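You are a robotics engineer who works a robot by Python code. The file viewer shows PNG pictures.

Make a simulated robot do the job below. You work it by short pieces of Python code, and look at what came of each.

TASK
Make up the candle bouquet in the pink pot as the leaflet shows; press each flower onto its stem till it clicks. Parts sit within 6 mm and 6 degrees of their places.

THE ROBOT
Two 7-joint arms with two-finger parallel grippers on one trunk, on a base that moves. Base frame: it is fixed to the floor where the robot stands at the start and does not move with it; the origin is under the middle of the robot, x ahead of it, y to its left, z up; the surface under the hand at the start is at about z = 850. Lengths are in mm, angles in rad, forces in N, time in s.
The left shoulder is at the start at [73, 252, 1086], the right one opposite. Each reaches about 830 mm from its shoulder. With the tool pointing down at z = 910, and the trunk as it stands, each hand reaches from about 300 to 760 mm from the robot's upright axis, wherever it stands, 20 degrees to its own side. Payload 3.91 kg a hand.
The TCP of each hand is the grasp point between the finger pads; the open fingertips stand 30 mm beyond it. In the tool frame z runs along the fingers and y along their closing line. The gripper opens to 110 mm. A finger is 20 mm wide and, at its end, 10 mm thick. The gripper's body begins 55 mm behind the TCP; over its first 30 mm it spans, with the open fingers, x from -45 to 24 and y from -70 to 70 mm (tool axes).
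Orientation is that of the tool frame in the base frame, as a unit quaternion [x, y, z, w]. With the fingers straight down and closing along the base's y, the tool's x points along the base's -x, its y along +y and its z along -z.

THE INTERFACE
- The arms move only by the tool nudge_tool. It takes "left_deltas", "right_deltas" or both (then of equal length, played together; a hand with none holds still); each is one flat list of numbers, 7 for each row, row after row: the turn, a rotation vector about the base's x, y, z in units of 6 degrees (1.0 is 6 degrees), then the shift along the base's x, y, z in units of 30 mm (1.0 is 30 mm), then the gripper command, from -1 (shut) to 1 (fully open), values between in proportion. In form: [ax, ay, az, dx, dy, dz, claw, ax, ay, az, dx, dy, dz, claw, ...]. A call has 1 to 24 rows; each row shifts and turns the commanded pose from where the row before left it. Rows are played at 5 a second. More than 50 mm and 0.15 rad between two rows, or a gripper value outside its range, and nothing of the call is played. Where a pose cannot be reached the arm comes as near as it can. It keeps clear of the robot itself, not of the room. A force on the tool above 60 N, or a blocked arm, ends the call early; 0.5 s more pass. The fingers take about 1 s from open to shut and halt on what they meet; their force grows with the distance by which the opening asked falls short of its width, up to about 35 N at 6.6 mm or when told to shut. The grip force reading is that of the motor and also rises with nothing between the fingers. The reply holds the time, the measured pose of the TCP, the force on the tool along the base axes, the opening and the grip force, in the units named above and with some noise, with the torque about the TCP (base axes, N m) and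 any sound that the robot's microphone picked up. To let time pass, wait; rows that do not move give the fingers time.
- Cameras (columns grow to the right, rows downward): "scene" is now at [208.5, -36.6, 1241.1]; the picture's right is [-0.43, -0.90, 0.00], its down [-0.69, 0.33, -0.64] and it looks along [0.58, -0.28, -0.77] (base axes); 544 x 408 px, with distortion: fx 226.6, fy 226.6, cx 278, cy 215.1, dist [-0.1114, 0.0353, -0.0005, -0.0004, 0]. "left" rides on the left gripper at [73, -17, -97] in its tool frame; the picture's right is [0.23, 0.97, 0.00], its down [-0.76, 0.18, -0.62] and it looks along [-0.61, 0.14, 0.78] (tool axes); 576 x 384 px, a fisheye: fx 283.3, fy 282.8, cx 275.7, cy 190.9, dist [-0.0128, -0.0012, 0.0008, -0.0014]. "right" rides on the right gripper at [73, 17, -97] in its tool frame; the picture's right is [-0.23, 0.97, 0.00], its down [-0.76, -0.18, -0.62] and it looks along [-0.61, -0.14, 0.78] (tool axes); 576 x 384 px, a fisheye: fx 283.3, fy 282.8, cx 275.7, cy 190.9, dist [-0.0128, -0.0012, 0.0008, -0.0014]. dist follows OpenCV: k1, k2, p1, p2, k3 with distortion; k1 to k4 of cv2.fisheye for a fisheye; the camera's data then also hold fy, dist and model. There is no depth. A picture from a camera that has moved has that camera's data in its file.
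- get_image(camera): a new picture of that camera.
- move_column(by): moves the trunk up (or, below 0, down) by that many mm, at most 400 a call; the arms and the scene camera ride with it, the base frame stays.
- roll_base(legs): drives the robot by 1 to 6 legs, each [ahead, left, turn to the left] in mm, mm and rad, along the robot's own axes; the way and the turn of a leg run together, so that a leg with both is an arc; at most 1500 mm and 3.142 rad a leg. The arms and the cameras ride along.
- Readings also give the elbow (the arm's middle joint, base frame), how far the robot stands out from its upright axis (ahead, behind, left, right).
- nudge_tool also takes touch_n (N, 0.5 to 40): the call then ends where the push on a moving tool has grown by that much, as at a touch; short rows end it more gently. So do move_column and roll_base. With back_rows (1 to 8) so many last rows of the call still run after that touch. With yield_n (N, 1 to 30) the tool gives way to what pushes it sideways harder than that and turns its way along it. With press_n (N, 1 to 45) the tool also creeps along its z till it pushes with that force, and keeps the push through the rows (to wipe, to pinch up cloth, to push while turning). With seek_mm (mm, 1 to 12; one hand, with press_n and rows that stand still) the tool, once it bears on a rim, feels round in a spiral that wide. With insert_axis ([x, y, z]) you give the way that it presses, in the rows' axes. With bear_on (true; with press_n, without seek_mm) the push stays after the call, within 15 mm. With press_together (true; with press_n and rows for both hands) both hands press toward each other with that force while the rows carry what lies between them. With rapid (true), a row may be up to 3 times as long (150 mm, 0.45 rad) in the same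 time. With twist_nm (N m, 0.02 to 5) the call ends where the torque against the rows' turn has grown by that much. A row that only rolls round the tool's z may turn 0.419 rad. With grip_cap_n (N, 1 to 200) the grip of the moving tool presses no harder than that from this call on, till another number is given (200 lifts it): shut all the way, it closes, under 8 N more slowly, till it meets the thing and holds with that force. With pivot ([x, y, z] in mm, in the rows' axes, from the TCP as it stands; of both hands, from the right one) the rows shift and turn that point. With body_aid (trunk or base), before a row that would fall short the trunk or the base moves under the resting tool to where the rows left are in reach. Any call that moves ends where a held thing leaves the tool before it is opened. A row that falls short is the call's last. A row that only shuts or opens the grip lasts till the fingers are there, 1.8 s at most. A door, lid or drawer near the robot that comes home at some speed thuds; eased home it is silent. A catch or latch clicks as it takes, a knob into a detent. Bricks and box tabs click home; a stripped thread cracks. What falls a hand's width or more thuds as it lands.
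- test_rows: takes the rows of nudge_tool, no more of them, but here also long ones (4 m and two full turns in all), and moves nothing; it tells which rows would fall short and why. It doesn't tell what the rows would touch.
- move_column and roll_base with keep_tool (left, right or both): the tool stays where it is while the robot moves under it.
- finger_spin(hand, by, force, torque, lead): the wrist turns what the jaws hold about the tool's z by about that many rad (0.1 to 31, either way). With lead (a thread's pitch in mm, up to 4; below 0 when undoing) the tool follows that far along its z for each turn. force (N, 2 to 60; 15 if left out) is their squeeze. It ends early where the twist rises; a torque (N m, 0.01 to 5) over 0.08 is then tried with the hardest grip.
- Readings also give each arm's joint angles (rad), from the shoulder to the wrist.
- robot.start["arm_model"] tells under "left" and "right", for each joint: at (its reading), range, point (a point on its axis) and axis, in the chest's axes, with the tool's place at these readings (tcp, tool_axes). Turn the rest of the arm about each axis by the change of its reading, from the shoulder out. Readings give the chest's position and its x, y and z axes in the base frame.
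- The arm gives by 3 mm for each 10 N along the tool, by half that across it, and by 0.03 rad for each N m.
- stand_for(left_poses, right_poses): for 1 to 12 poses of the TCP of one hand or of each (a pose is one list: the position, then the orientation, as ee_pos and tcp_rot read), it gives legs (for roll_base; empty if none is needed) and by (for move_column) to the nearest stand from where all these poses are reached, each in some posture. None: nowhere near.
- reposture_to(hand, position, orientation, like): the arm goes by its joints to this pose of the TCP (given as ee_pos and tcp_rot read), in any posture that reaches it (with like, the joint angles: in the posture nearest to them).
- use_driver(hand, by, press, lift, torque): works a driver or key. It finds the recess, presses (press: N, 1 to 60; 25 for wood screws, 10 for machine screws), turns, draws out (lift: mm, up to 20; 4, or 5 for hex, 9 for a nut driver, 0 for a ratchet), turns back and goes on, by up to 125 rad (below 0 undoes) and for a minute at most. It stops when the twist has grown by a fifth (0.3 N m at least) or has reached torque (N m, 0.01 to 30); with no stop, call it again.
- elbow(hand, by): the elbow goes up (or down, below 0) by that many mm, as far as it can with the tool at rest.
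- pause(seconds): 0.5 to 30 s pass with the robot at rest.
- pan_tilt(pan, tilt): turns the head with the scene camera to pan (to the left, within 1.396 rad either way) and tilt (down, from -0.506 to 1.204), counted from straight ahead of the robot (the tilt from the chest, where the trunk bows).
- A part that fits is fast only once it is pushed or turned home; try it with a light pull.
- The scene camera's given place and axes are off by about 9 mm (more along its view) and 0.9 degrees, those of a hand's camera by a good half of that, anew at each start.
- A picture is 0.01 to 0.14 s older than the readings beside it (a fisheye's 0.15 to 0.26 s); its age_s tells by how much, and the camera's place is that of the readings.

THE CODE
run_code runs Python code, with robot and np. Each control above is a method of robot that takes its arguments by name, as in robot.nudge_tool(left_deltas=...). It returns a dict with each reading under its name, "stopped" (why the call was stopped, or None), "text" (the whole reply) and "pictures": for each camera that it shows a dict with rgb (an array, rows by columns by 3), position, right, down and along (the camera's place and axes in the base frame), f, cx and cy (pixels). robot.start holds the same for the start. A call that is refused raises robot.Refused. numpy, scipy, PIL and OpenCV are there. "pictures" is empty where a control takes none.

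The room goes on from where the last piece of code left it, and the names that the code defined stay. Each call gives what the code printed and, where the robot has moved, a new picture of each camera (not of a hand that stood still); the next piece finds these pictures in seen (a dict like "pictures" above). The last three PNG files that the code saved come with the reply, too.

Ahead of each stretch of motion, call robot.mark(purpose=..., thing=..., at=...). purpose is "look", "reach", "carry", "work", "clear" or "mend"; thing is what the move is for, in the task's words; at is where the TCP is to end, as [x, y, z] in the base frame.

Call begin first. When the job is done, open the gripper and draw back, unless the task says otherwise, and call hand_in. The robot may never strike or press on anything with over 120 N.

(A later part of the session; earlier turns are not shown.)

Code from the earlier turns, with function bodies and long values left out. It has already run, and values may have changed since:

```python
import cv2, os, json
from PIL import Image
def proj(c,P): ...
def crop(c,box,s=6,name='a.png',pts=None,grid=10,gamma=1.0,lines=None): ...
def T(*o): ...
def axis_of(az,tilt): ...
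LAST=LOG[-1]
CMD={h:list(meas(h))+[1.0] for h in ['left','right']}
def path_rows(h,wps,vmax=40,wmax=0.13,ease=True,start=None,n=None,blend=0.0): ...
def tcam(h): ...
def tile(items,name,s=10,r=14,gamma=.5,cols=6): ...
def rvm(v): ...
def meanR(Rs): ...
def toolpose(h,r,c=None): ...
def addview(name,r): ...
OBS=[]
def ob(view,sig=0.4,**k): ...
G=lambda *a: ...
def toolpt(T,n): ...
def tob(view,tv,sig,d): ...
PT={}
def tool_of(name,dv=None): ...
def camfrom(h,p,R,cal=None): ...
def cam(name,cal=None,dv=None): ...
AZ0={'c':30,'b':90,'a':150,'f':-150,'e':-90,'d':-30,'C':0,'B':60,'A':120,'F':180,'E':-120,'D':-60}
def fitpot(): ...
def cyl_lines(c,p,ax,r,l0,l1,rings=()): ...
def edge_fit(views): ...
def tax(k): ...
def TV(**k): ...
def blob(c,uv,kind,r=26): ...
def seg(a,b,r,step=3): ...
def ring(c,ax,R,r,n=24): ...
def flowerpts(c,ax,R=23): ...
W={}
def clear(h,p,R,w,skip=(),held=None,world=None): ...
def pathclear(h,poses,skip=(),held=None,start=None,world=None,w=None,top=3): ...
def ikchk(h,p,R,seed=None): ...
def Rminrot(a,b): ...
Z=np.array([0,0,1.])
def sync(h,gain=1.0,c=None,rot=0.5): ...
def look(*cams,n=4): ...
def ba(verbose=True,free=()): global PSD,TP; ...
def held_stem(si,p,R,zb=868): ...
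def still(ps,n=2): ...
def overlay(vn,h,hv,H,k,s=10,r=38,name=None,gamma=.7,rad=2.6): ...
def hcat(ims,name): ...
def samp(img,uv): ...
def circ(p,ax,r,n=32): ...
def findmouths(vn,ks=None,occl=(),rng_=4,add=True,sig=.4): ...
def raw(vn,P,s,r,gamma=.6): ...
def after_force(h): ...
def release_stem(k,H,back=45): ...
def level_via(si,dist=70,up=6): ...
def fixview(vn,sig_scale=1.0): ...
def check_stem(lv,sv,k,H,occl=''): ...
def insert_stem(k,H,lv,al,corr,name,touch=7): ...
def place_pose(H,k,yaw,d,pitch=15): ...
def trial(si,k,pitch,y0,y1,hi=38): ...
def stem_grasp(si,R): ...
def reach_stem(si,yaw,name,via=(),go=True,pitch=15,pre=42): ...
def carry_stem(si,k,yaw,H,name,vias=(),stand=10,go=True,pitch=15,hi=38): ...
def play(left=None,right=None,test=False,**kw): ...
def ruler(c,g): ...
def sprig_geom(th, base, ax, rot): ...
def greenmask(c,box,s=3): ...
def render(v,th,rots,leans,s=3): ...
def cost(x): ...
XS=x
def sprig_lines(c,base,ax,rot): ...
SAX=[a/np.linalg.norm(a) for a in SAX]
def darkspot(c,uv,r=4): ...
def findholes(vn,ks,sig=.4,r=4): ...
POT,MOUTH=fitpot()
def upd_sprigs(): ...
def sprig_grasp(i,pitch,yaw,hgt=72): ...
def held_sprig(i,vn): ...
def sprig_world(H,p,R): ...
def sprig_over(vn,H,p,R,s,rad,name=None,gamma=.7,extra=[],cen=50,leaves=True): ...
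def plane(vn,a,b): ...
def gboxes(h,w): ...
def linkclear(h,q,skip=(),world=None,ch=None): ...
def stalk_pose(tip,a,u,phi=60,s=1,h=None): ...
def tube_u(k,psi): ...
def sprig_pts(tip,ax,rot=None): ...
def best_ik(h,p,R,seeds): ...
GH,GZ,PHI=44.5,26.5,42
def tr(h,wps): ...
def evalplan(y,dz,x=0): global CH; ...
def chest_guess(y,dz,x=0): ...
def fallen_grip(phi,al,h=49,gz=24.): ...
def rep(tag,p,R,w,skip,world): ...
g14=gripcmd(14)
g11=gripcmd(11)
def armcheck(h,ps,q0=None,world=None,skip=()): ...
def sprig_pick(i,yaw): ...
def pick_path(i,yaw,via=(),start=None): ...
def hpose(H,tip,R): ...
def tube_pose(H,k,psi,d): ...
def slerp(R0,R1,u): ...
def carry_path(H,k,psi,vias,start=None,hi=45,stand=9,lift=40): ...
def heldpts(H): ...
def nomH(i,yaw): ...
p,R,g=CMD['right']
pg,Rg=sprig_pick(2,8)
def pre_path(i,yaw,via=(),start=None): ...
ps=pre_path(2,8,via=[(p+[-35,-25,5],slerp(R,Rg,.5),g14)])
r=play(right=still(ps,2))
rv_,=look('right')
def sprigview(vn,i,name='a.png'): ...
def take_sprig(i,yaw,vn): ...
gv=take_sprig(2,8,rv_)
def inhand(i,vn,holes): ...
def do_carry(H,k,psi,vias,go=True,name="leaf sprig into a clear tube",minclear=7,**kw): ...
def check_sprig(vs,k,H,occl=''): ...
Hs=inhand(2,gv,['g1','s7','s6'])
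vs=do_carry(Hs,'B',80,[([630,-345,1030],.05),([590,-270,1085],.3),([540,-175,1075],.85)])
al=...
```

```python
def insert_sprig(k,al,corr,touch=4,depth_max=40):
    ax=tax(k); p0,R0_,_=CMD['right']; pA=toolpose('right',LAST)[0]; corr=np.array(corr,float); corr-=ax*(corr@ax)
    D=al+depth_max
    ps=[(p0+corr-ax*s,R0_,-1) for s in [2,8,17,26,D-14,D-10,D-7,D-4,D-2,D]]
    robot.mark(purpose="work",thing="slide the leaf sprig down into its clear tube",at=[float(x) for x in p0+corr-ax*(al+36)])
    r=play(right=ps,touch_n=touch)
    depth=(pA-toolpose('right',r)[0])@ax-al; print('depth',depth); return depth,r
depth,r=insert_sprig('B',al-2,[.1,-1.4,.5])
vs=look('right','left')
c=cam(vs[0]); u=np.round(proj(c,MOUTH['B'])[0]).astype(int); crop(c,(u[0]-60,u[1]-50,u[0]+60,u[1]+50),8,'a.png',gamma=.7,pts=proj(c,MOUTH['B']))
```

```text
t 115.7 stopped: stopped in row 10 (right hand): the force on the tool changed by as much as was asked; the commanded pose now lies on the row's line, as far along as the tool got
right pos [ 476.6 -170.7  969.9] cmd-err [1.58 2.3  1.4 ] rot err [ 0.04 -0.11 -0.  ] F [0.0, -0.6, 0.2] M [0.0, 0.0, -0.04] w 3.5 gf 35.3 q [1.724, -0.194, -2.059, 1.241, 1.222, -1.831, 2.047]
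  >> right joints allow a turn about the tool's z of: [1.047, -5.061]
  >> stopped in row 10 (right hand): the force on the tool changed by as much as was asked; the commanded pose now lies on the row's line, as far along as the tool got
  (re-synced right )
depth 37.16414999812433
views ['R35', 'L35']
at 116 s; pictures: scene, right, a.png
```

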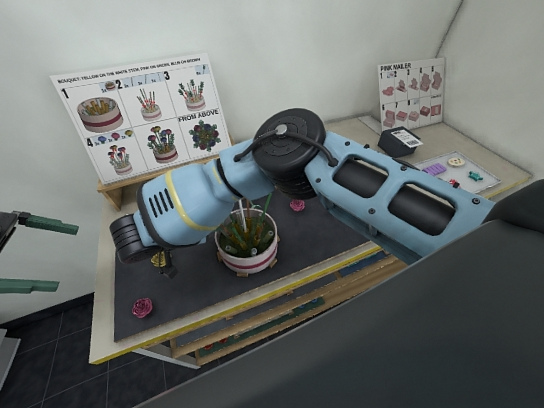

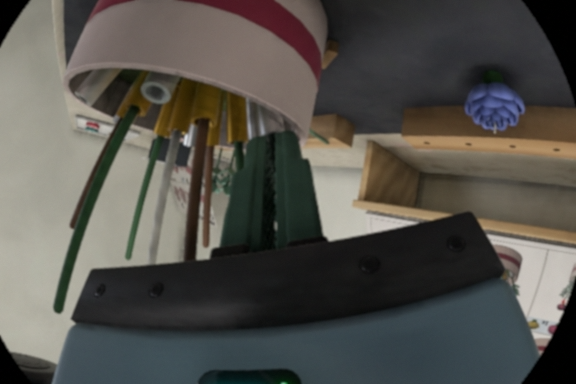

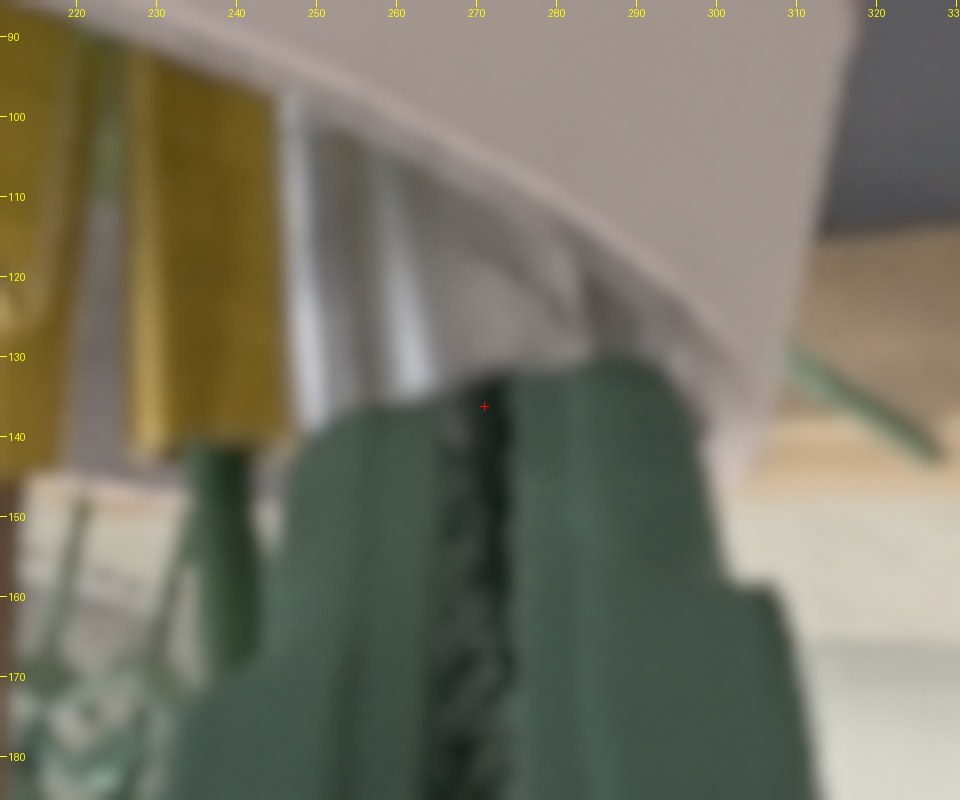

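```python
SPR={}
def release_sprig(k,H,back=42):
    p,R,_=CMD['right']; pm,Rm=toolpose('right',LAST); z=R[:,2]; up_=tax(k)*1.0
    tip,ax,rot=sprig_world(H,pm,Rm); SPR[k]=dict(tip=tip,ax=ax,ref=Rm@H['ref'])
    ps=[(p+up_,R,g11),(p+up_,R,g11),(p-z*8+up_*.5,R,g11),(p-z*22,R,g11),(p-z*(back-6),R,g11),(p-z*back,R,g11),(p-z*back,R,g11)]
    W['spr'+k]=sprig_pts(MOUTH[k]-tax(k)*37,axis_of(AZ0[k]+POT[3],24.5))
    robot.mark(purpose="clear",thing="leaf sprig in its tube",at=[float(x) for x in p-z*back])
    play(right=ps); return look('right','left','scene')
def seat_view(vs,k,depth=37,tilt=24.5,name='a.png'):
    ax=axis_of(AZ0[k]+POT[3],tilt); base=MOUTH[k]+ax*(29-depth); ref=Rminrot(Z,ax).T@SPR[k]['ref']; rot=np.degrees(np.arctan2(ref[1],ref[0])); ims=[]
    for v in vs:
        c=cam(v); P_=MOUTH[k]+ax*40; rr=int(62*c['f']/np.linalg.norm(P_-c['position'])); u=np.round(proj(c,P_)[0]).astype(int)
        ims.append(crop(c,(u[0]-rr,u[1]-rr,u[0]+rr,u[1]+rr),260/rr,None,gamma=.7,lines=sprig_lines(c,base,ax,rot)+cyl_lines(c,MOUTH[k],tax(k),7.1,-20,0,[(0,7.1)]),grid=20))
    hcat(ims,name)
vs=release_sprig('B',Hs); seat_view(vs,'B')
```

```text
t 117.5 stopped: None
right pos [ 462.7 -144.5 1000.1] cmd-err [ 1.33 -2.12  2.49] rot err [ 0.04 -0.11 -0.  ] F [0.5, -0.2, 0.8] M [-0.01, -0.02, 0.0] w 11.1 gf 0.0 q [1.754, -0.246, -2.005, 1.232, 1.253, -1.897, 2.053]
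  >> right joints allow a turn about the tool's z of: [0.873, -2.967]
views ['R36', 'L36', 'S36']
at 118 s; pictures: scene, right, a.png
```

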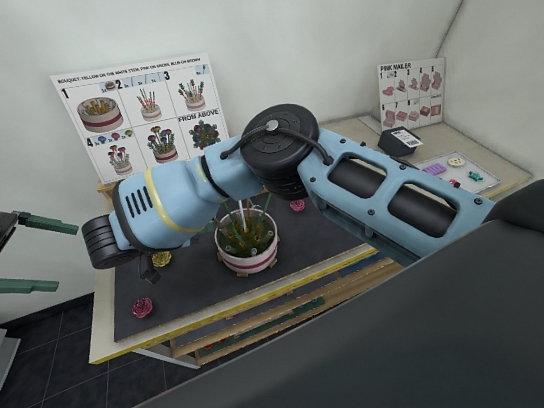

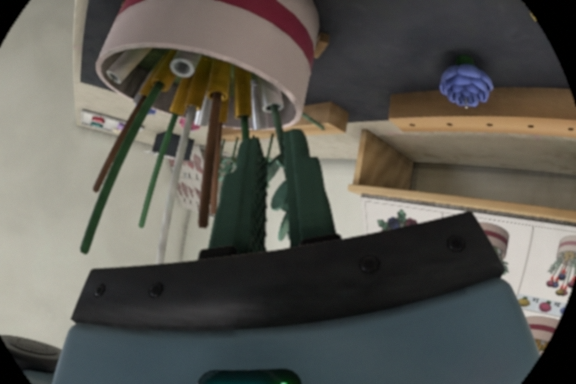

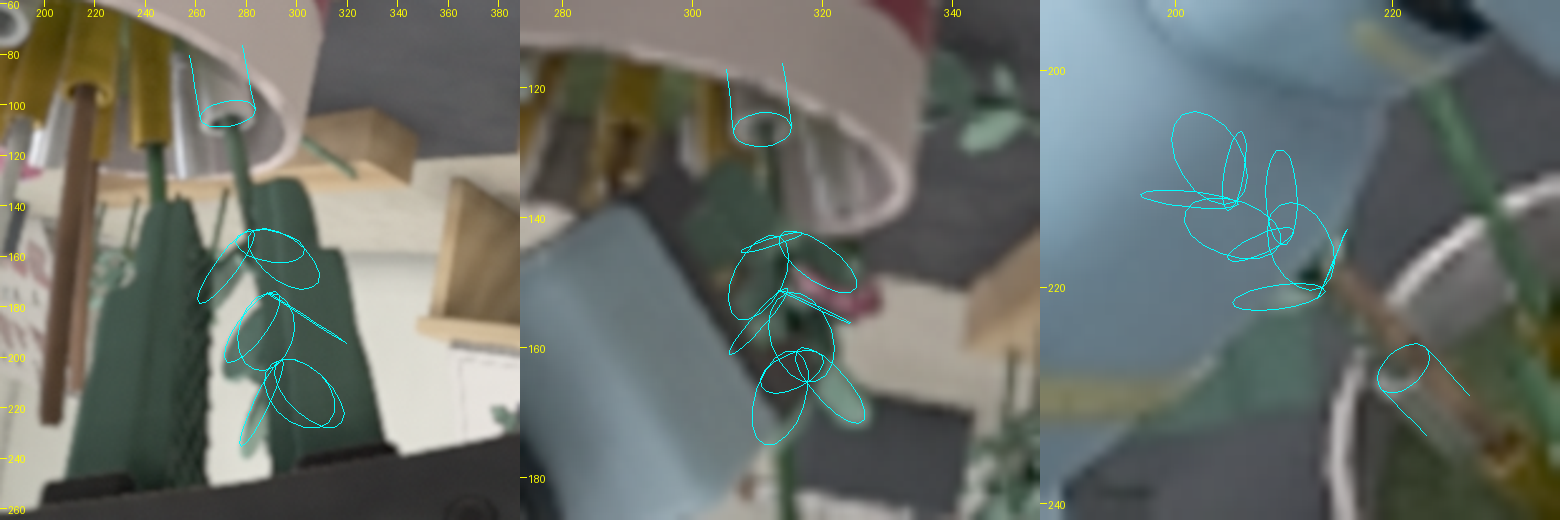

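```python
def goto_sprig(i,yaw,via,go=True,minclear=7):
    ps=pre_path(i,yaw,via); pc=pathclear('right',ps,top=5); ac=armcheck('right',ps); pg,Rg=sprig_pick(i,yaw)
    t=tr('right',ps+[(pg,Rg,g14)]); print(len(ps),pc,ac,t)
    if not go or min([c[0] for c in pc if c[1]!='sprig%d'%i]+[99])<minclear or pc[0][0]<2 or ac['link'][0]<15 or 'every row' not in t: print('NOT PLAYED'); return None
    robot.mark(purpose="reach",thing="leaf sprig, by its stalk",at=[float(x) for x in pg])
    r=play(right=still(ps,2)); print(r['right_elbow'],linkclear('right',r['right_joint angles'])[:1])
    v,=look('right'); findholes(v,['g%d'%j for j in range(1,7) if 'sprig%d'%j not in W or j==1]+['s7','s6'],r=5); print(fixview(v)); sprigview(v,i); return v
p,R,g=CMD['right']; pg,Rg=sprig_pick(3,12)
via=[(p-R[:,2]*25+[0,0,35],R,g14),(np.array([480,-150,1135.]),slerp(R,Rg,.25),g14),(np.array([550,-270,1150.]),slerp(R,Rg,.7),g14),(np.array([590,-400,1075.]),Rg,g14)]
v=goto_sprig(3,12,via)
```

```text
20 [(3.3, 'sprig3', 'tip+', 19), (3.7, 'sprig3', 'tip-', 19), (4.3, 'sprB', 'tip+', 0), (5.1, 'sprB', 'tip-', 0), (17.8, 'sprig3', 'fin+', 19)] {'margin': (0.07, 'j6', 1), 'link': (89, 'steme', 'fore', 19), 'bad': [], 'q': array([ 1.48,  0.86, -1.65,  1.56,  0.83, -0.7 ,  0.85])} every row is in reach
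NOT PLAYED
at 118 s; pictures: scene
```

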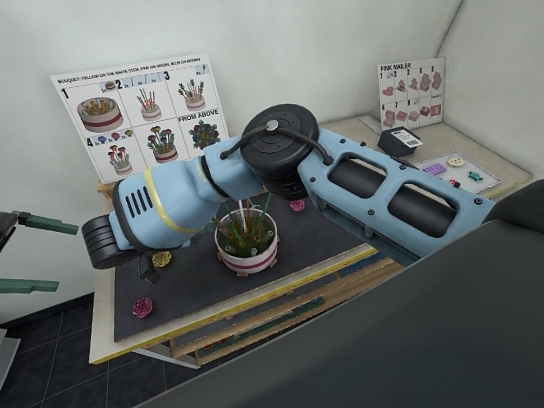

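```python
v=goto_sprig(3,12,via,minclear=4)
```

```text
20 [(3.3, 'sprig3', 'tip+', 19), (3.7, 'sprig3', 'tip-', 19), (4.3, 'sprB', 'tip+', 0), (5.1, 'sprB', 'tip-', 0), (17.8, 'sprig3', 'fin+', 19)] {'margin': (0.07, 'j6', 1), 'link': (89, 'steme', 'fore', 19), 'bad': [], 'q': array([ 1.48,  0.86, -1.65,  1.56,  0.83, -0.7 ,  0.85])} every row is in reach
t 122.2 stopped: None
right pos [ 607.4 -433.8  951.5] cmd-err [-0.87 -1.99  2.27] rot err [ 0.07 -0.02 -0.25] F [-0.1, -0.3, 0.0] M [0.03, -0.05, 0.02] w 13.4 gf 0.0 q [1.74, 0.806, -2.049, 1.559, 0.827, -0.552, 1.079]
  >> right joints allow a turn about the tool's z of: [3.665, -4.538]
[263.9, -623.3, 1234.4] [(88.39687035917586, 'steme', 'fore')]
views ['R37']
R37 {'g1': (-1.6, 0.1), 'g2': (-1.9, 0.4), 's7': (-1.7, 2.4), 's6': (-2.2, 2.5)}
[-0.55  0.81  0.25 -0.13  0.01  0.36]
at 122 s; pictures: scene, right, a.png
```

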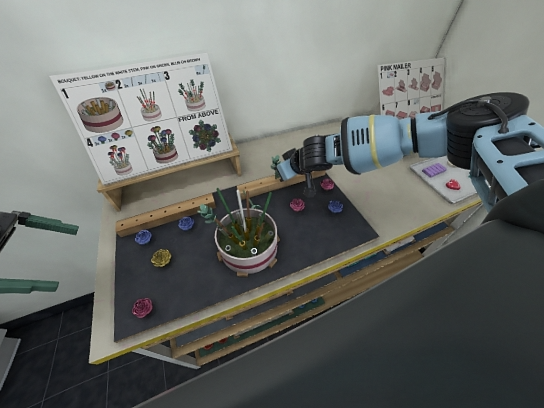

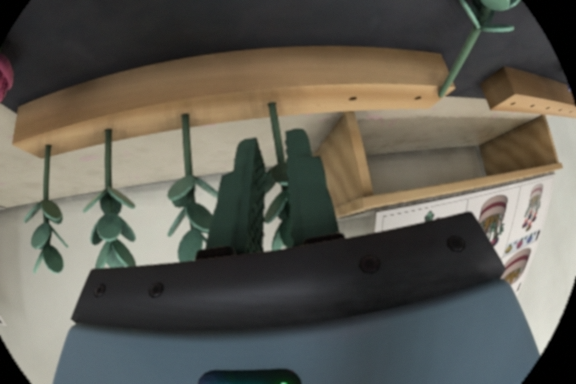

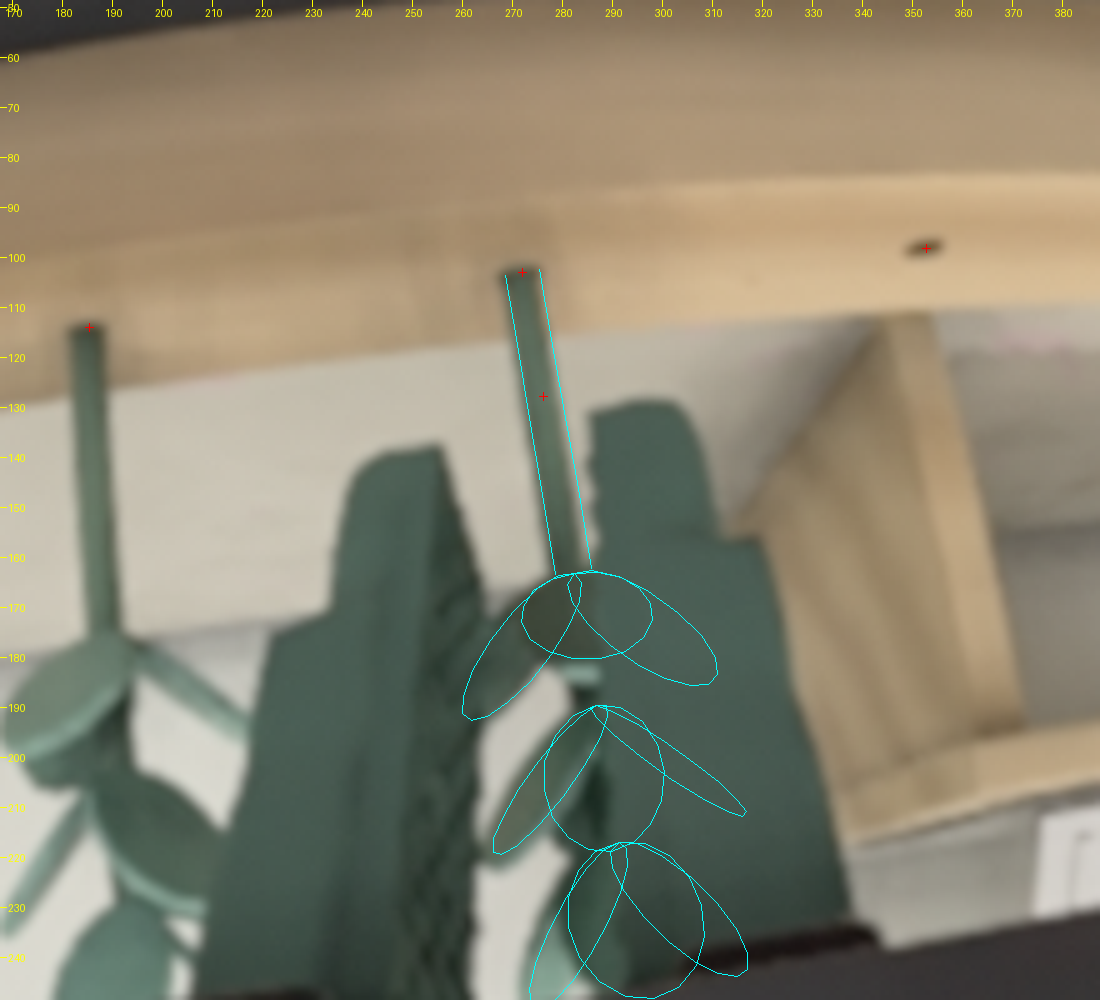

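```python
def held_sprig(i,vn):
    p,R=tool_of(vn); ax=SAX[i-1]; return dict(tip=(PT['g%d'%i]-ax*29-p)@R,ax=ax@R,ref=Rminrot(Z,ax)@axis_of(XS[7+i],90)@R)
def sprig_pts(tip,ax,rot=None):
    return np.r_[seg(tip,tip+ax*101,2.2),*[ring(tip+ax*hh,ax,rr,1,14) for hh,rr in [(76,9),(83,17),(101,15.5),(119,14)]]]
gv=take_sprig(3,12,v); os.replace('a.png','g.png')
if 2.5<LAST['right_grip_width']<5:
    Hs=inhand(3,gv,['g1','g2'])
    vs=do_carry(Hs,'A',55,[([615,-410,1020],.05),([520,-340,1085],.35),([430,-235,1100],.75),([402,-152,1065],1.0)])
    if vs: al,lat=check_sprig(vs,'A',Hs)
```

```text
actual-cmd [-1.46 -1.12  1.9 ]
t 124.0 stopped: None
right pos [ 631.6 -426.6  929. ] cmd-err [2.15 0.95 0.38] rot err [ 0.08 -0.13 -0.25] F [0.2, -0.6, 0.5] M [-0.01, 0.0, -0.02] w 3.1 gf 34.8 q [1.686, 0.716, -2.046, 1.405, 0.869, -0.492, 1.04]
  >> right joints allow a turn about the tool's z of: [3.665, -4.712]
views ['R38']
R38 {'g1': (-0.5, 0.5), 'g2': (-0.5, 0.9)}
[-0.36  0.24 -0.28  0.01  0.    0.  ]
y off -0.5858824725997647 0.0011502361935658786
{'tip': array([32.54,  0.  , 59.58]), 'ax': array([-0.67,  0.  , -0.74]), 'ref': array([-0.47,  0.77,  0.43])}
20 [(9.2, 'stemo', 'held', 12), (10.6, 'sprig4', 'body', 0), (14.6, 'pot', 'held', 19), (16.8, 'sprig4', 'fin-', 0), (22.1, 'sprig4', 'held', 0)] {'margin': (0.12, 'j6', 13), 'link': (91, 'steme', 'fore', 0), 'bad': [], 'q': array([ 1.95, -0.11, -2.14,  2.01,  0.92, -1.79,  2.21])}
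every row is in reach
t 128.5 stopped: None
right pos [ 391.7 -164.2 1008.6] cmd-err [ 0.47 -0.9  -2.58] rot err [-0.05 -0.08 -0.06] F [-0.2, -0.3, 0.3] M [0.01, -0.02, -0.01] w 3.1 gf 35.1 q [2.012, -0.166, -2.204, 2.0, 0.981, -1.707, 2.269]
  >> right joints allow a turn about the tool's z of: [1.047, -0.873]
[333.0, -319.3, 1314.6] [(111.19611923070568, 'stema', 'fore'), (147.13022031296546, 'stemo', 'fore')]
views ['R39', 'L39', 'S39']
R39 shift [-1.  0.] {'A': (-1.2, 0.2), 'F': (-0.4, 0.3)}
dv [-0.28  0.7   0.01  0.    0.01 -0.  ]
along 6.63840700410134 lateral [-0.15  0.45 -0.19] in tool [ 0.17  0.46 -0.15] axis err deg [-0.09  0.1  -0.05]
at 129 s; pictures: scene, right, g.png, a.png
```

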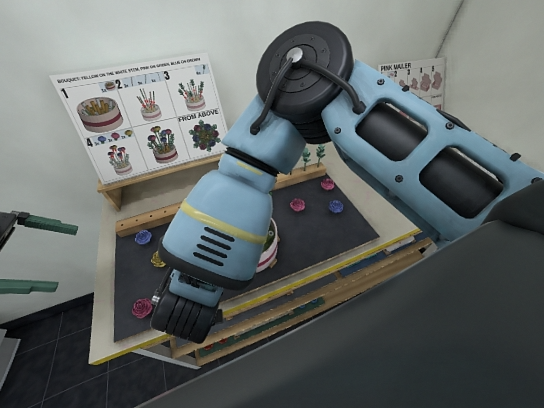

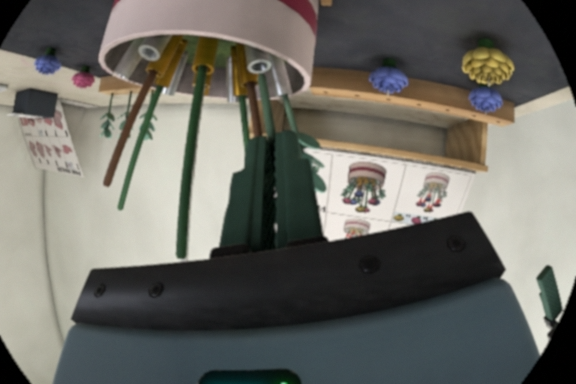

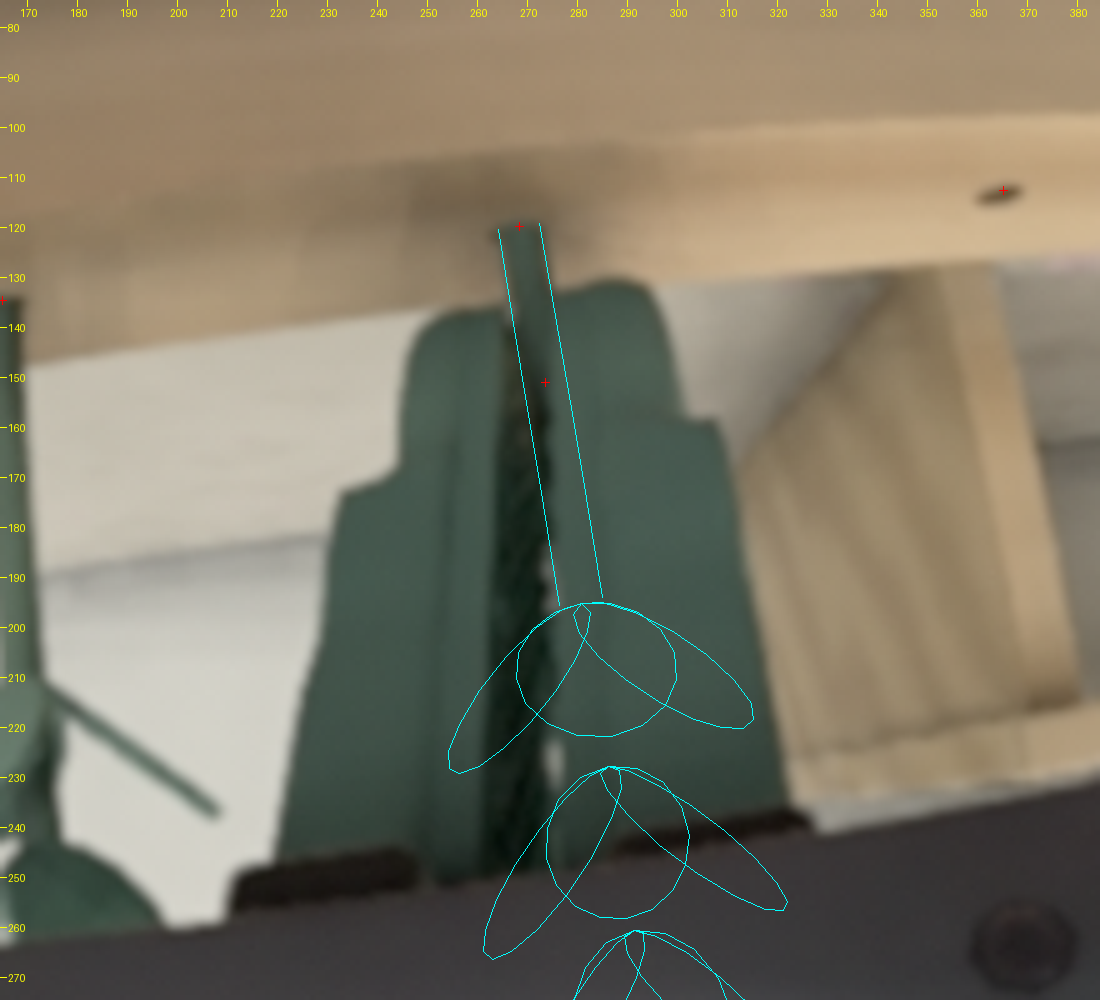

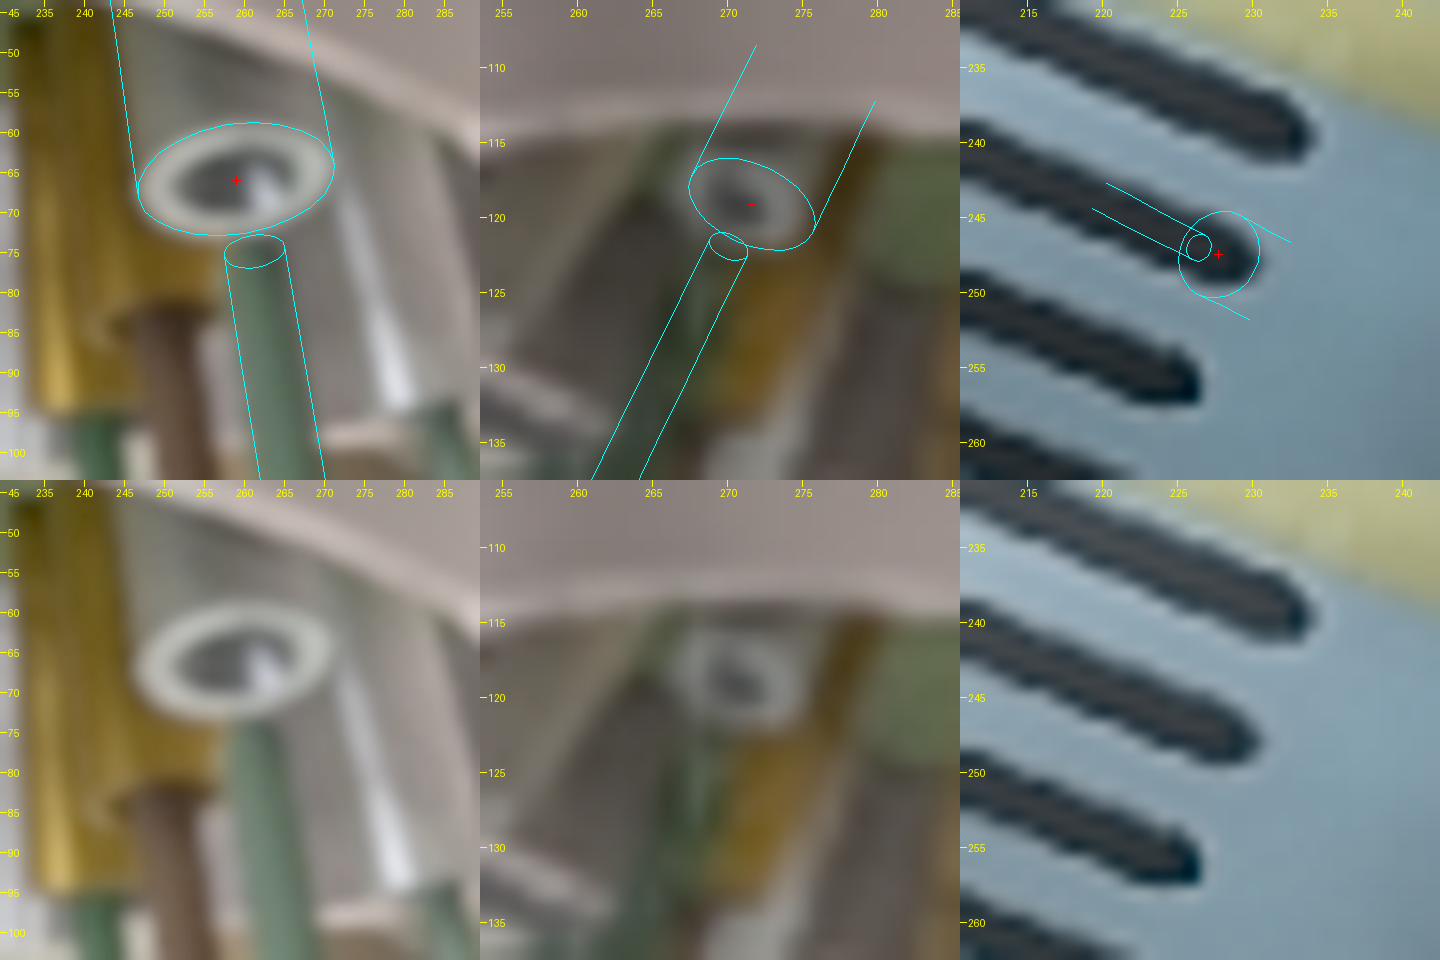

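```python
depth,r=insert_sprig('A',al,[.15,-.6,.2])
if depth>32 and r['stopped']:
    vs=release_sprig('A',Hs); seat_view(vs,'A',36)
```

```text
t 130.0 stopped: stopped in row 4 (right hand): the force on the tool changed by as much as was asked; the commanded pose now lies on the row's line, as far along as the tool got
right pos [ 394.5 -168.9  998.8] cmd-err [-5.   10.45 30.63] rot err [-0.03  0.18 -0.1 ] F [-0.6, 0.8, -0.4] M [0.03, 0.03, 0.0] w 3.1 gf 35.2 q [1.99, -0.162, -2.227, 1.991, 0.955, -1.7, 2.276]
  >> right joints allow a turn about the tool's z of: [1.047, -0.698]
  >> stopped in row 4 (right hand): the force on the tool changed by as much as was asked; the commanded pose now lies on the row's line, as far along as the tool got
  (re-synced right )
depth 4.5994403042537675
at 130 s; pictures: scene, right
```

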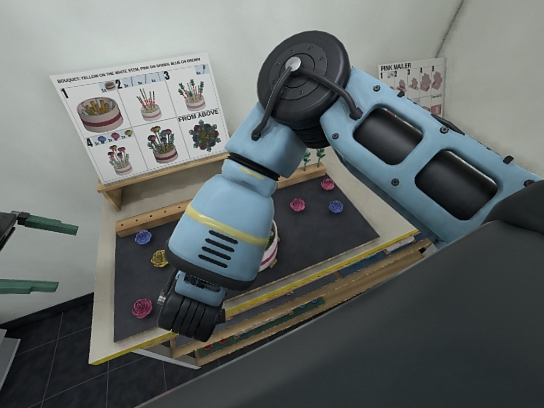

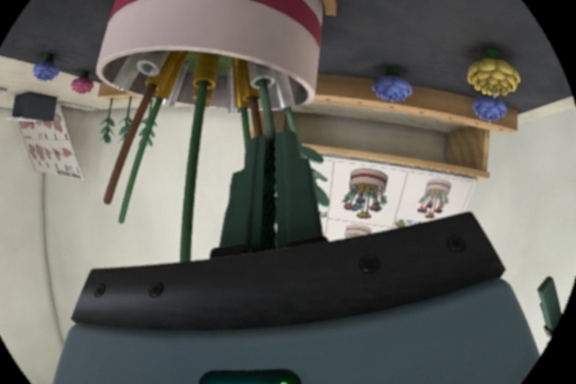

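```python
vs=look('right','left','scene',n=6)
ob(vs[1],.4,A=(270.6,119.0)); findholes(vs[1],['s1','s2','s3','s4','s5','s6'],r=3); print(fixview(vs[1]))
check_sprig(vs,'A',Hs)
p,R=tool_of(vs[0]); c=cam(vs[1]); tip,ax,rot=sprig_world(Hs,p,R)
a=crop(c,(235,105,295,185),11,None,gamma=.6,lines=sprig_lines(c,tip+ax*29,ax,rot)+cyl_lines(c,tip,ax,2.15,0,69)+[proj(c,[p+R@[x,y,z] for x,y,z in [(10,12,0),(10,12,30),(-10,12,30),(-10,12,0)]])],grid=5)
hcat([a,crop(c,(235,105,295,185),11,None,gamma=.6,grid=5)],'b.png')
```

```text
views ['R40', 'L40', 'S40']
L40 {'s1': (-0.0, -1.4), 's2': (-0.1, -1.1), 's3': (-0.5, -0.6), 's4': (-0.4, -0.6), 's5': (-0.4, -0.4), 's6': (-0.3, -0.5)}
[ 0.95 -0.94  0.12  0.01 -0.04  0.01]
R40 shift [-0.5  1. ] {'A': (-0.5, 0.7), 'F': (-0.3, 0.8)}
dv [-0.11  0.25 -0.39  0.01  0.   -0.  ]
along -5.1743445894727325 lateral [ 0.47 -0.04  0.1 ] in tool [-0.36 -0.    0.33] axis err deg [-0.05 -0.09  0.02]
at 130 s; pictures: a.png, b.png
```

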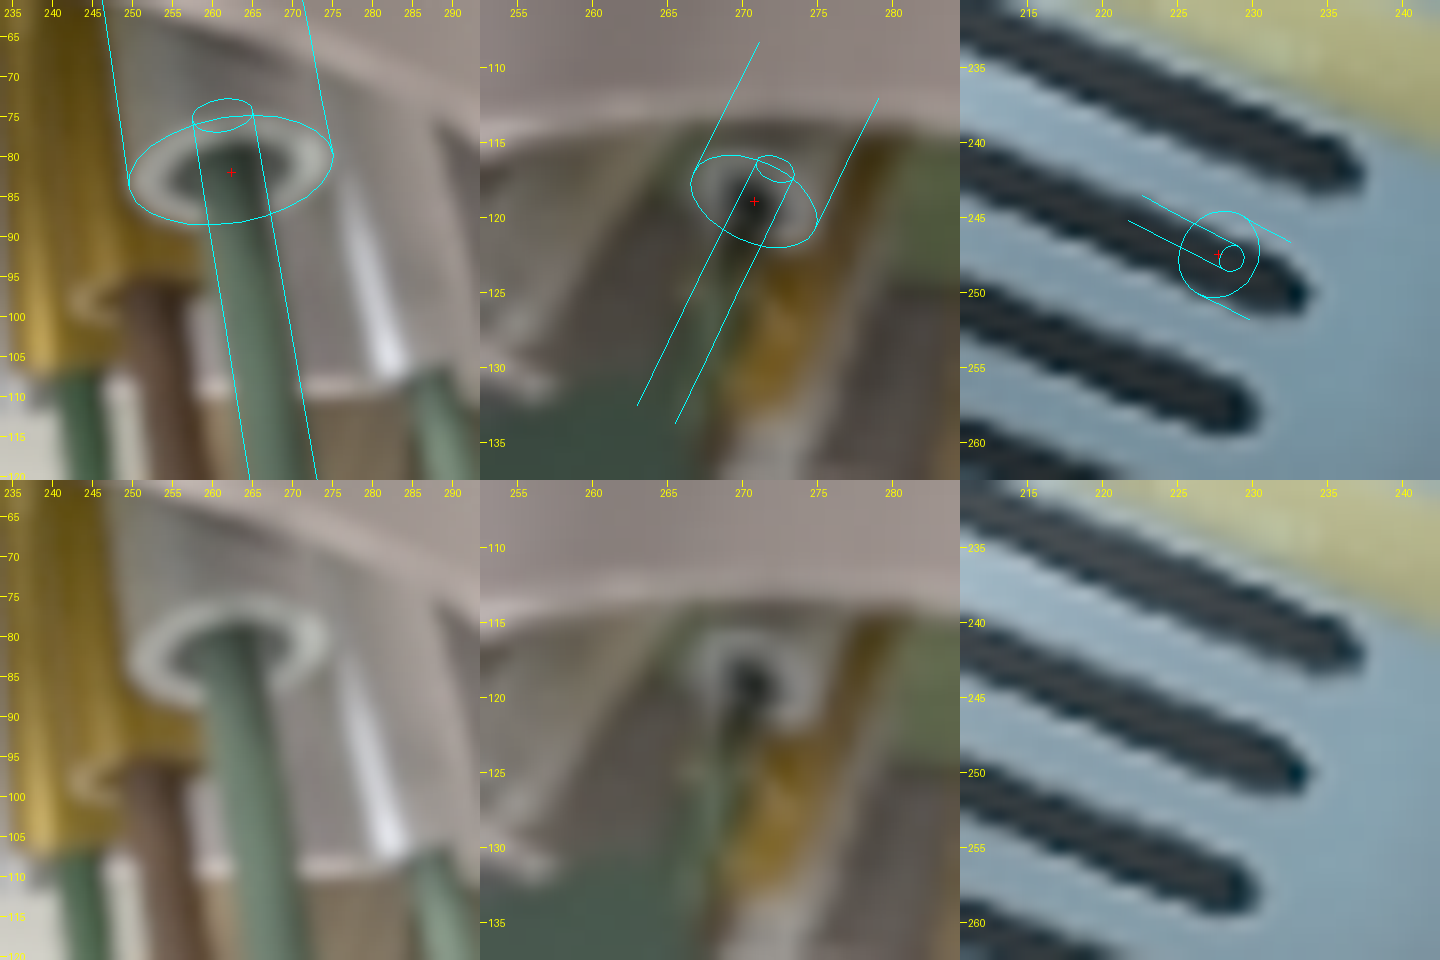

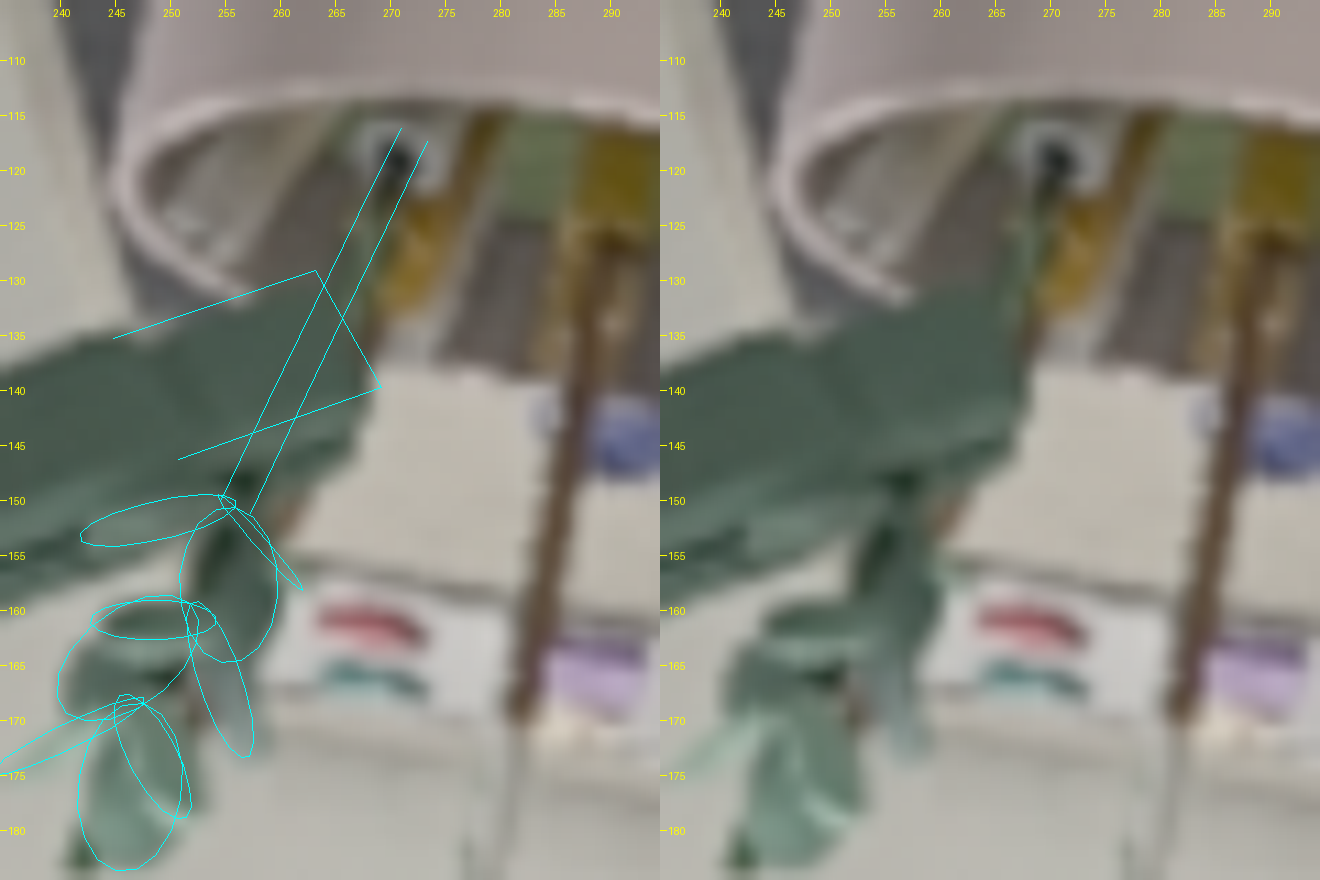

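```python
def continue_sprig(k,dnow,corr,touch=6,depth_max=41):
    ax=tax(k); p0,R0_,_=CMD['right']; pA=toolpose('right',LAST)[0]; corr=np.array(corr,float); corr-=ax*(corr@ax); D=depth_max-dnow
    ps=[(p0+corr-ax*s,R0_,-1) for s in [1,4,9,16,D-13,D-9,D-6,D-3,D]]
    r=play(right=ps,touch_n=touch); depth=(pA-toolpose('right',r)[0])@ax+dnow; print('depth',depth); return depth,r
depth,r=continue_sprig('A',4.8,[-1.0,0,0])
if depth>32 and r['stopped']:
    vs=release_sprig('A',Hs); seat_view(vs,'A',36)
```

```text
t 132.7 stopped: stopped in row 9 (right hand): the force on the tool changed by as much as was asked; the commanded pose now lies on the row's line, as far along as the tool got
right pos [ 399.  -179.3  968.4] cmd-err [-0.65  1.7   3.47] rot err [ 0.1  -0.16  0.16] F [-0.3, 0.3, 0.6] M [0.03, -0.01, 0.0] w 3.1 gf 35.1 q [1.927, -0.155, -2.29, 1.965, 0.888, -1.682, 2.299]
  >> right joints allow a turn about the tool's z of: [1.047, -0.698]
  >> stopped in row 9 (right hand): the force on the tool changed by as much as was asked; the commanded pose now lies on the row's line, as far along as the tool got
  (re-synced right )
depth 36.99299046828848
t 134.6 stopped: None
right pos [ 366.1 -166.5  992.1] cmd-err [0.13 0.27 0.66] rot err [ 0.07  0.08 -0.03] F [0.0, -0.7, -0.7] M [0.0, -0.02, -0.03] w 11.8 gf 0.0 q [1.944, -0.185, -2.21, 2.04, 0.956, -1.778, 2.334]
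  >> right joints allow a turn about the tool's z of: [0.873, -0.698]
views ['R41', 'L41', 'S41']
at 135 s; pictures: scene, right, a.png
```

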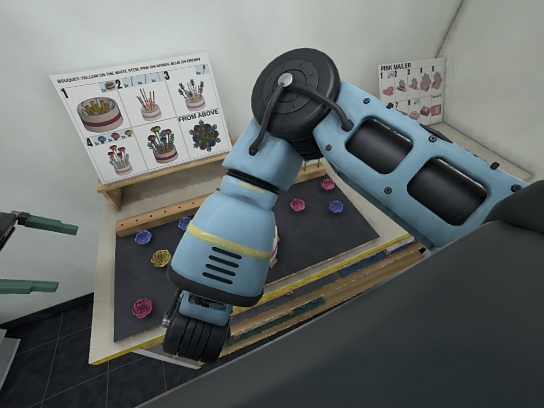

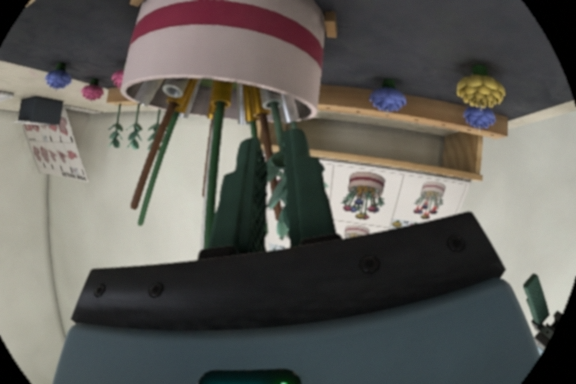

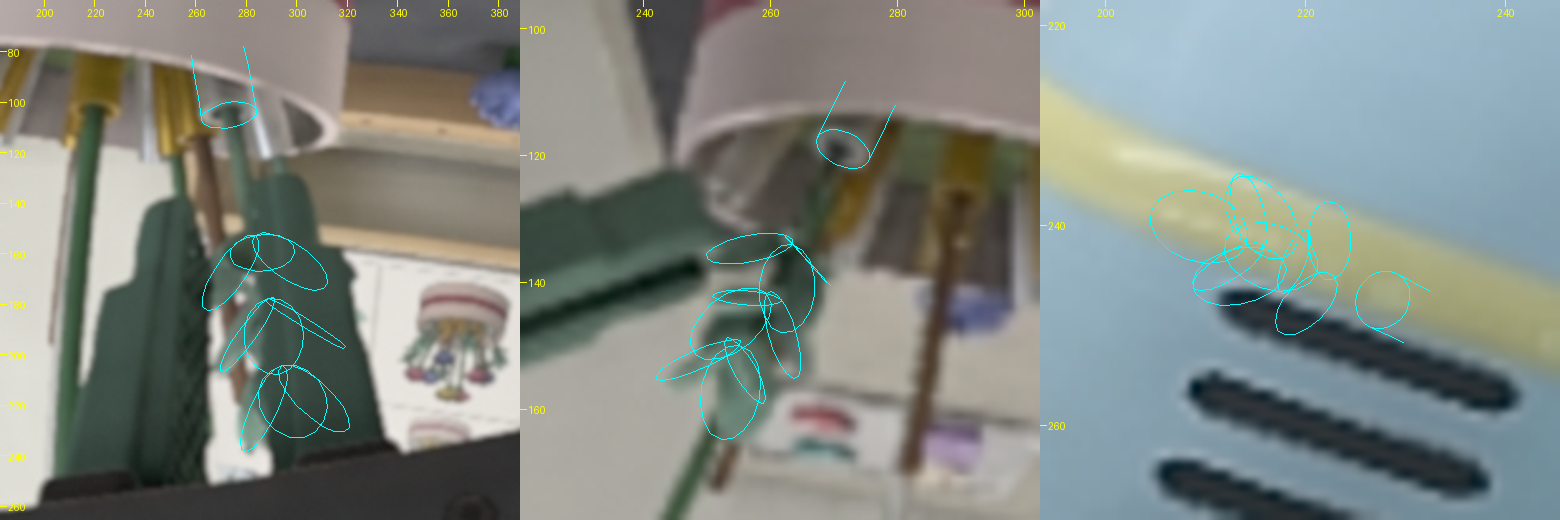

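```python
p,R,g=CMD['right']; pg,Rg=sprig_pick(4,15)
via=[(p+[-12,5,45],R,g14),(np.array([372,-195,1140.]),slerp(R,Rg,.25),g14),(np.array([480,-350,1140.]),slerp(R,Rg,.75),g14),(np.array([575,-470,1030.]),Rg,g14)]
v=goto_sprig(4,15,via,go=False)
Hn=nomH(4,15); Hn['tip']=Hn['tip']-2*Hn['ax']; Wt={k:x for k,x in W.items() if k!='sprig4'}
for psi in (82,88):
    psC=carry_path(Hn,'F',psi,[([610,-470,985],.05),([480,-420,1020],.4),([372,-335,1010],.85)],start=(pg,Rg,-1),hi=30)
    print(len(psC),pathclear('right',psC,start=(pg,Rg,-1),world=Wt,skip=['tubeF','racks'],held=heldpts(Hn),w=4,top=5),armcheck('right',psC,q0=[1.7,.8,-2.,1.45,.87,-.5,1.],world=Wt))
    pe,Re=tube_pose(Hn,'F',psi,-37); print(clear('right',pe,Re,11,skip=['tubeF'])[:4])
    print(tr('right',via[1:]+[(pg,Rg,-1)]+psC+[(pe,Re,-1),(pe-Re[:,2]*42,Re,-1)]))
```

```text
21 [(-0.6, 'sprA', 'tip+', 1), (2.2, 'sprA', 'tip-', 0), (3.4, 'sprig4', 'tip-', 20), (3.6, 'sprig4', 'tip+', 20), (12.8, 'sprig5', 'fin-', 20)] {'margin': (0.16, 'j6', 1), 'link': (122, 'sprig5', 'fore', 20), 'bad': [], 'q': array([ 1.49,  0.95, -1.66,  1.5 ,  1.04, -0.58,  0.57])} every row is in reach
NOT PLAYED
17 [(8.9, 'sprig5', 'body', 0), (11.7, 'sprig5', 'fin-', 0), (14.6, 'pot', 'held', 16), (17.9, 'sprig5', 'held', 0), (19.7, 'sprig5', 'tip-', 0)] {'margin': (0.01, 'j4', 12), 'link': (104, 'sprig5', 'fore', 0), 'bad': [], 'q': array([ 1.38,  1.06, -1.59,  2.4 ,  0.79, -0.69,  0.02])}
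[(np.float64(-0.5300208500306558), 'pot', 'tip+'), (np.float64(10.0601790334906), 'stemf', 'fin-'), (np.float64(15.331162451025214), 'tubef', 'tip-'), (np.float64(15.747427486260726), 'stemf', 'tip-')]
every row is in reach
17 [(8.9, 'sprig5', 'body', 0), (11.7, 'sprig5', 'fin-', 0), (14.6, 'pot', 'held', 16), (17.4, 'stemf', 'fin-', 16), (17.9, 'sprig5', 'held', 0)] {'margin': (0.04, 'j4', 13), 'link': (104, 'sprig5', 'fore', 0), 'bad': [], 'q': array([ 1.41,  1.05, -1.59,  2.37,  0.97, -0.68, -0.19])}
[(np.float64(0.30812944611767845), 'pot', 'tip+'), (np.float64(7.446676523337182), 'stemf', 'fin-'), (np.float64(14.420360978521462), 'stemf', 'tip-'), (np.float64(14.836899639330696), 'stemf', 'body')]
every row is in reach
at 135 s; pictures: scene
```

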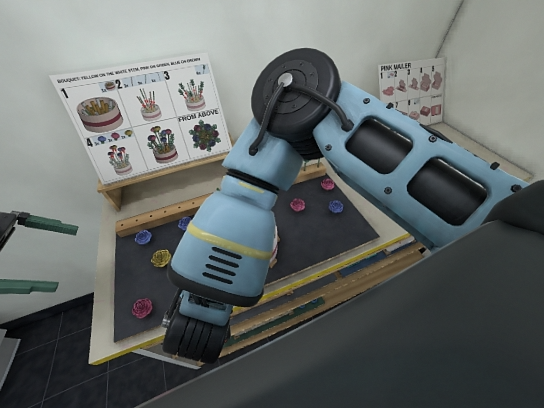

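```python
via=[(p-R[:,2]*28+[0,0,8],R,g14),(np.array([338,-160,1075.]),slerp(R,Rg,.1),g14),(np.array([385,-200,1145.]),slerp(R,Rg,.35),g14),(np.array([485,-350,1140.]),slerp(R,Rg,.75),g14),(np.array([575,-470,1030.]),Rg,g14)]
print(clear('right',p,R,12)[:2])
v=goto_sprig(4,15,via,minclear=2.5)
```

```text
[(np.float64(-1.0), 'sprA', 'tip+'), (np.float64(1.2806191937929219), 'sprA', 'tip-')]
22 [(1.4, 'sprA', 'tip+', 0), (2.3, 'sprA', 'tip-', 0), (3.4, 'sprig4', 'tip-', 21), (3.6, 'sprig4', 'tip+', 21), (12.8, 'sprig5', 'fin-', 21)] {'margin': (0.14, 'j6', 1), 'link': (122, 'sprig5', 'fore', 21), 'bad': [], 'q': array([ 1.48,  0.95, -1.65,  1.5 ,  1.04, -0.59,  0.56])} every row is in reach
NOT PLAYED
at 135 s; pictures: scene
```

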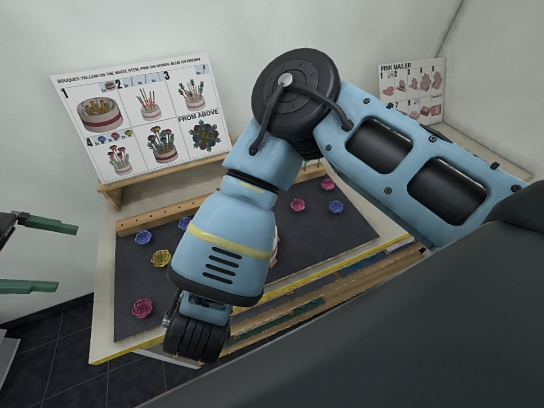

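```python
def goto_sprig(i,yaw,via,go=True,minclear=7):
    ps=pre_path(i,yaw,via); pc0=pathclear('right',ps,top=6); d0=clear('right',*CMD['right'][:2],12)[0][0]
    pc=[c for c in pc0 if not(c[3]==0 and c[0]>=d0)]; ac=armcheck('right',ps); pg,Rg=sprig_pick(i,yaw)
    t=tr('right',ps+[(pg,Rg,g14)]); print(len(ps),pc0,ac,t)
    if not go or min([c[0] for c in pc if c[1]!='sprig%d'%i]+[99])<minclear or pc[0][0]<2 or ac['link'][0]<15 or 'every row' not in t: print('NOT PLAYED'); return None
    robot.mark(purpose="reach",thing="leaf sprig, by its stalk",at=[float(x) for x in pg])
    r=play(right=still(ps,2)); print(r['right_elbow'],linkclear('right',r['right_joint angles'])[:1])
    v,=look('right'); findholes(v,['g%d'%j for j in range(1,7) if 'sprig%d'%j not in W or j==1],r=5); print(fixview(v)); sprigview(v,i); return v
v=goto_sprig(4,15,via)
```

```text
22 [(1.4, 'sprA', 'tip+', 0), (2.3, 'sprA', 'tip-', 0), (3.4, 'sprig4', 'tip-', 21), (3.6, 'sprig4', 'tip+', 21), (12.8, 'sprig5', 'fin-', 21), (15.0, 'sprig5', 'tip-', 21)] {'margin': (0.14, 'j6', 1), 'link': (122, 'sprig5', 'fore', 21), 'bad': [], 'q': array([ 1.48,  0.95, -1.65,  1.5 ,  1.04, -0.59,  0.56])} every row is in reach
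t 139.5 stopped: None
right pos [ 606.6 -489.5  951. ] cmd-err [ 0.05 -0.73  1.46] rot err [ 0.37 -0.11 -0.12] F [0.4, 0.1, 0.7] M [0.02, 0.02, -0.01] w 14.4 gf 0.1 q [1.791, 0.888, -2.133, 1.494, 1.058, -0.389, 0.787]
  >> right joints allow a turn about the tool's z of: [2.618, -4.363]
[242.8, -641.8, 1242.1] [(118.83207534393787, 'sprig5', 'fore')]
views ['R42']
R42 {'g1': (-1.5, 0.6), 'g2': (-1.4, 0.7), 'g3': (-1.6, 1.2)}
[-1.02  0.79 -0.2   0.02  0.01  0.02]
at 140 s; pictures: scene, right, a.png
```

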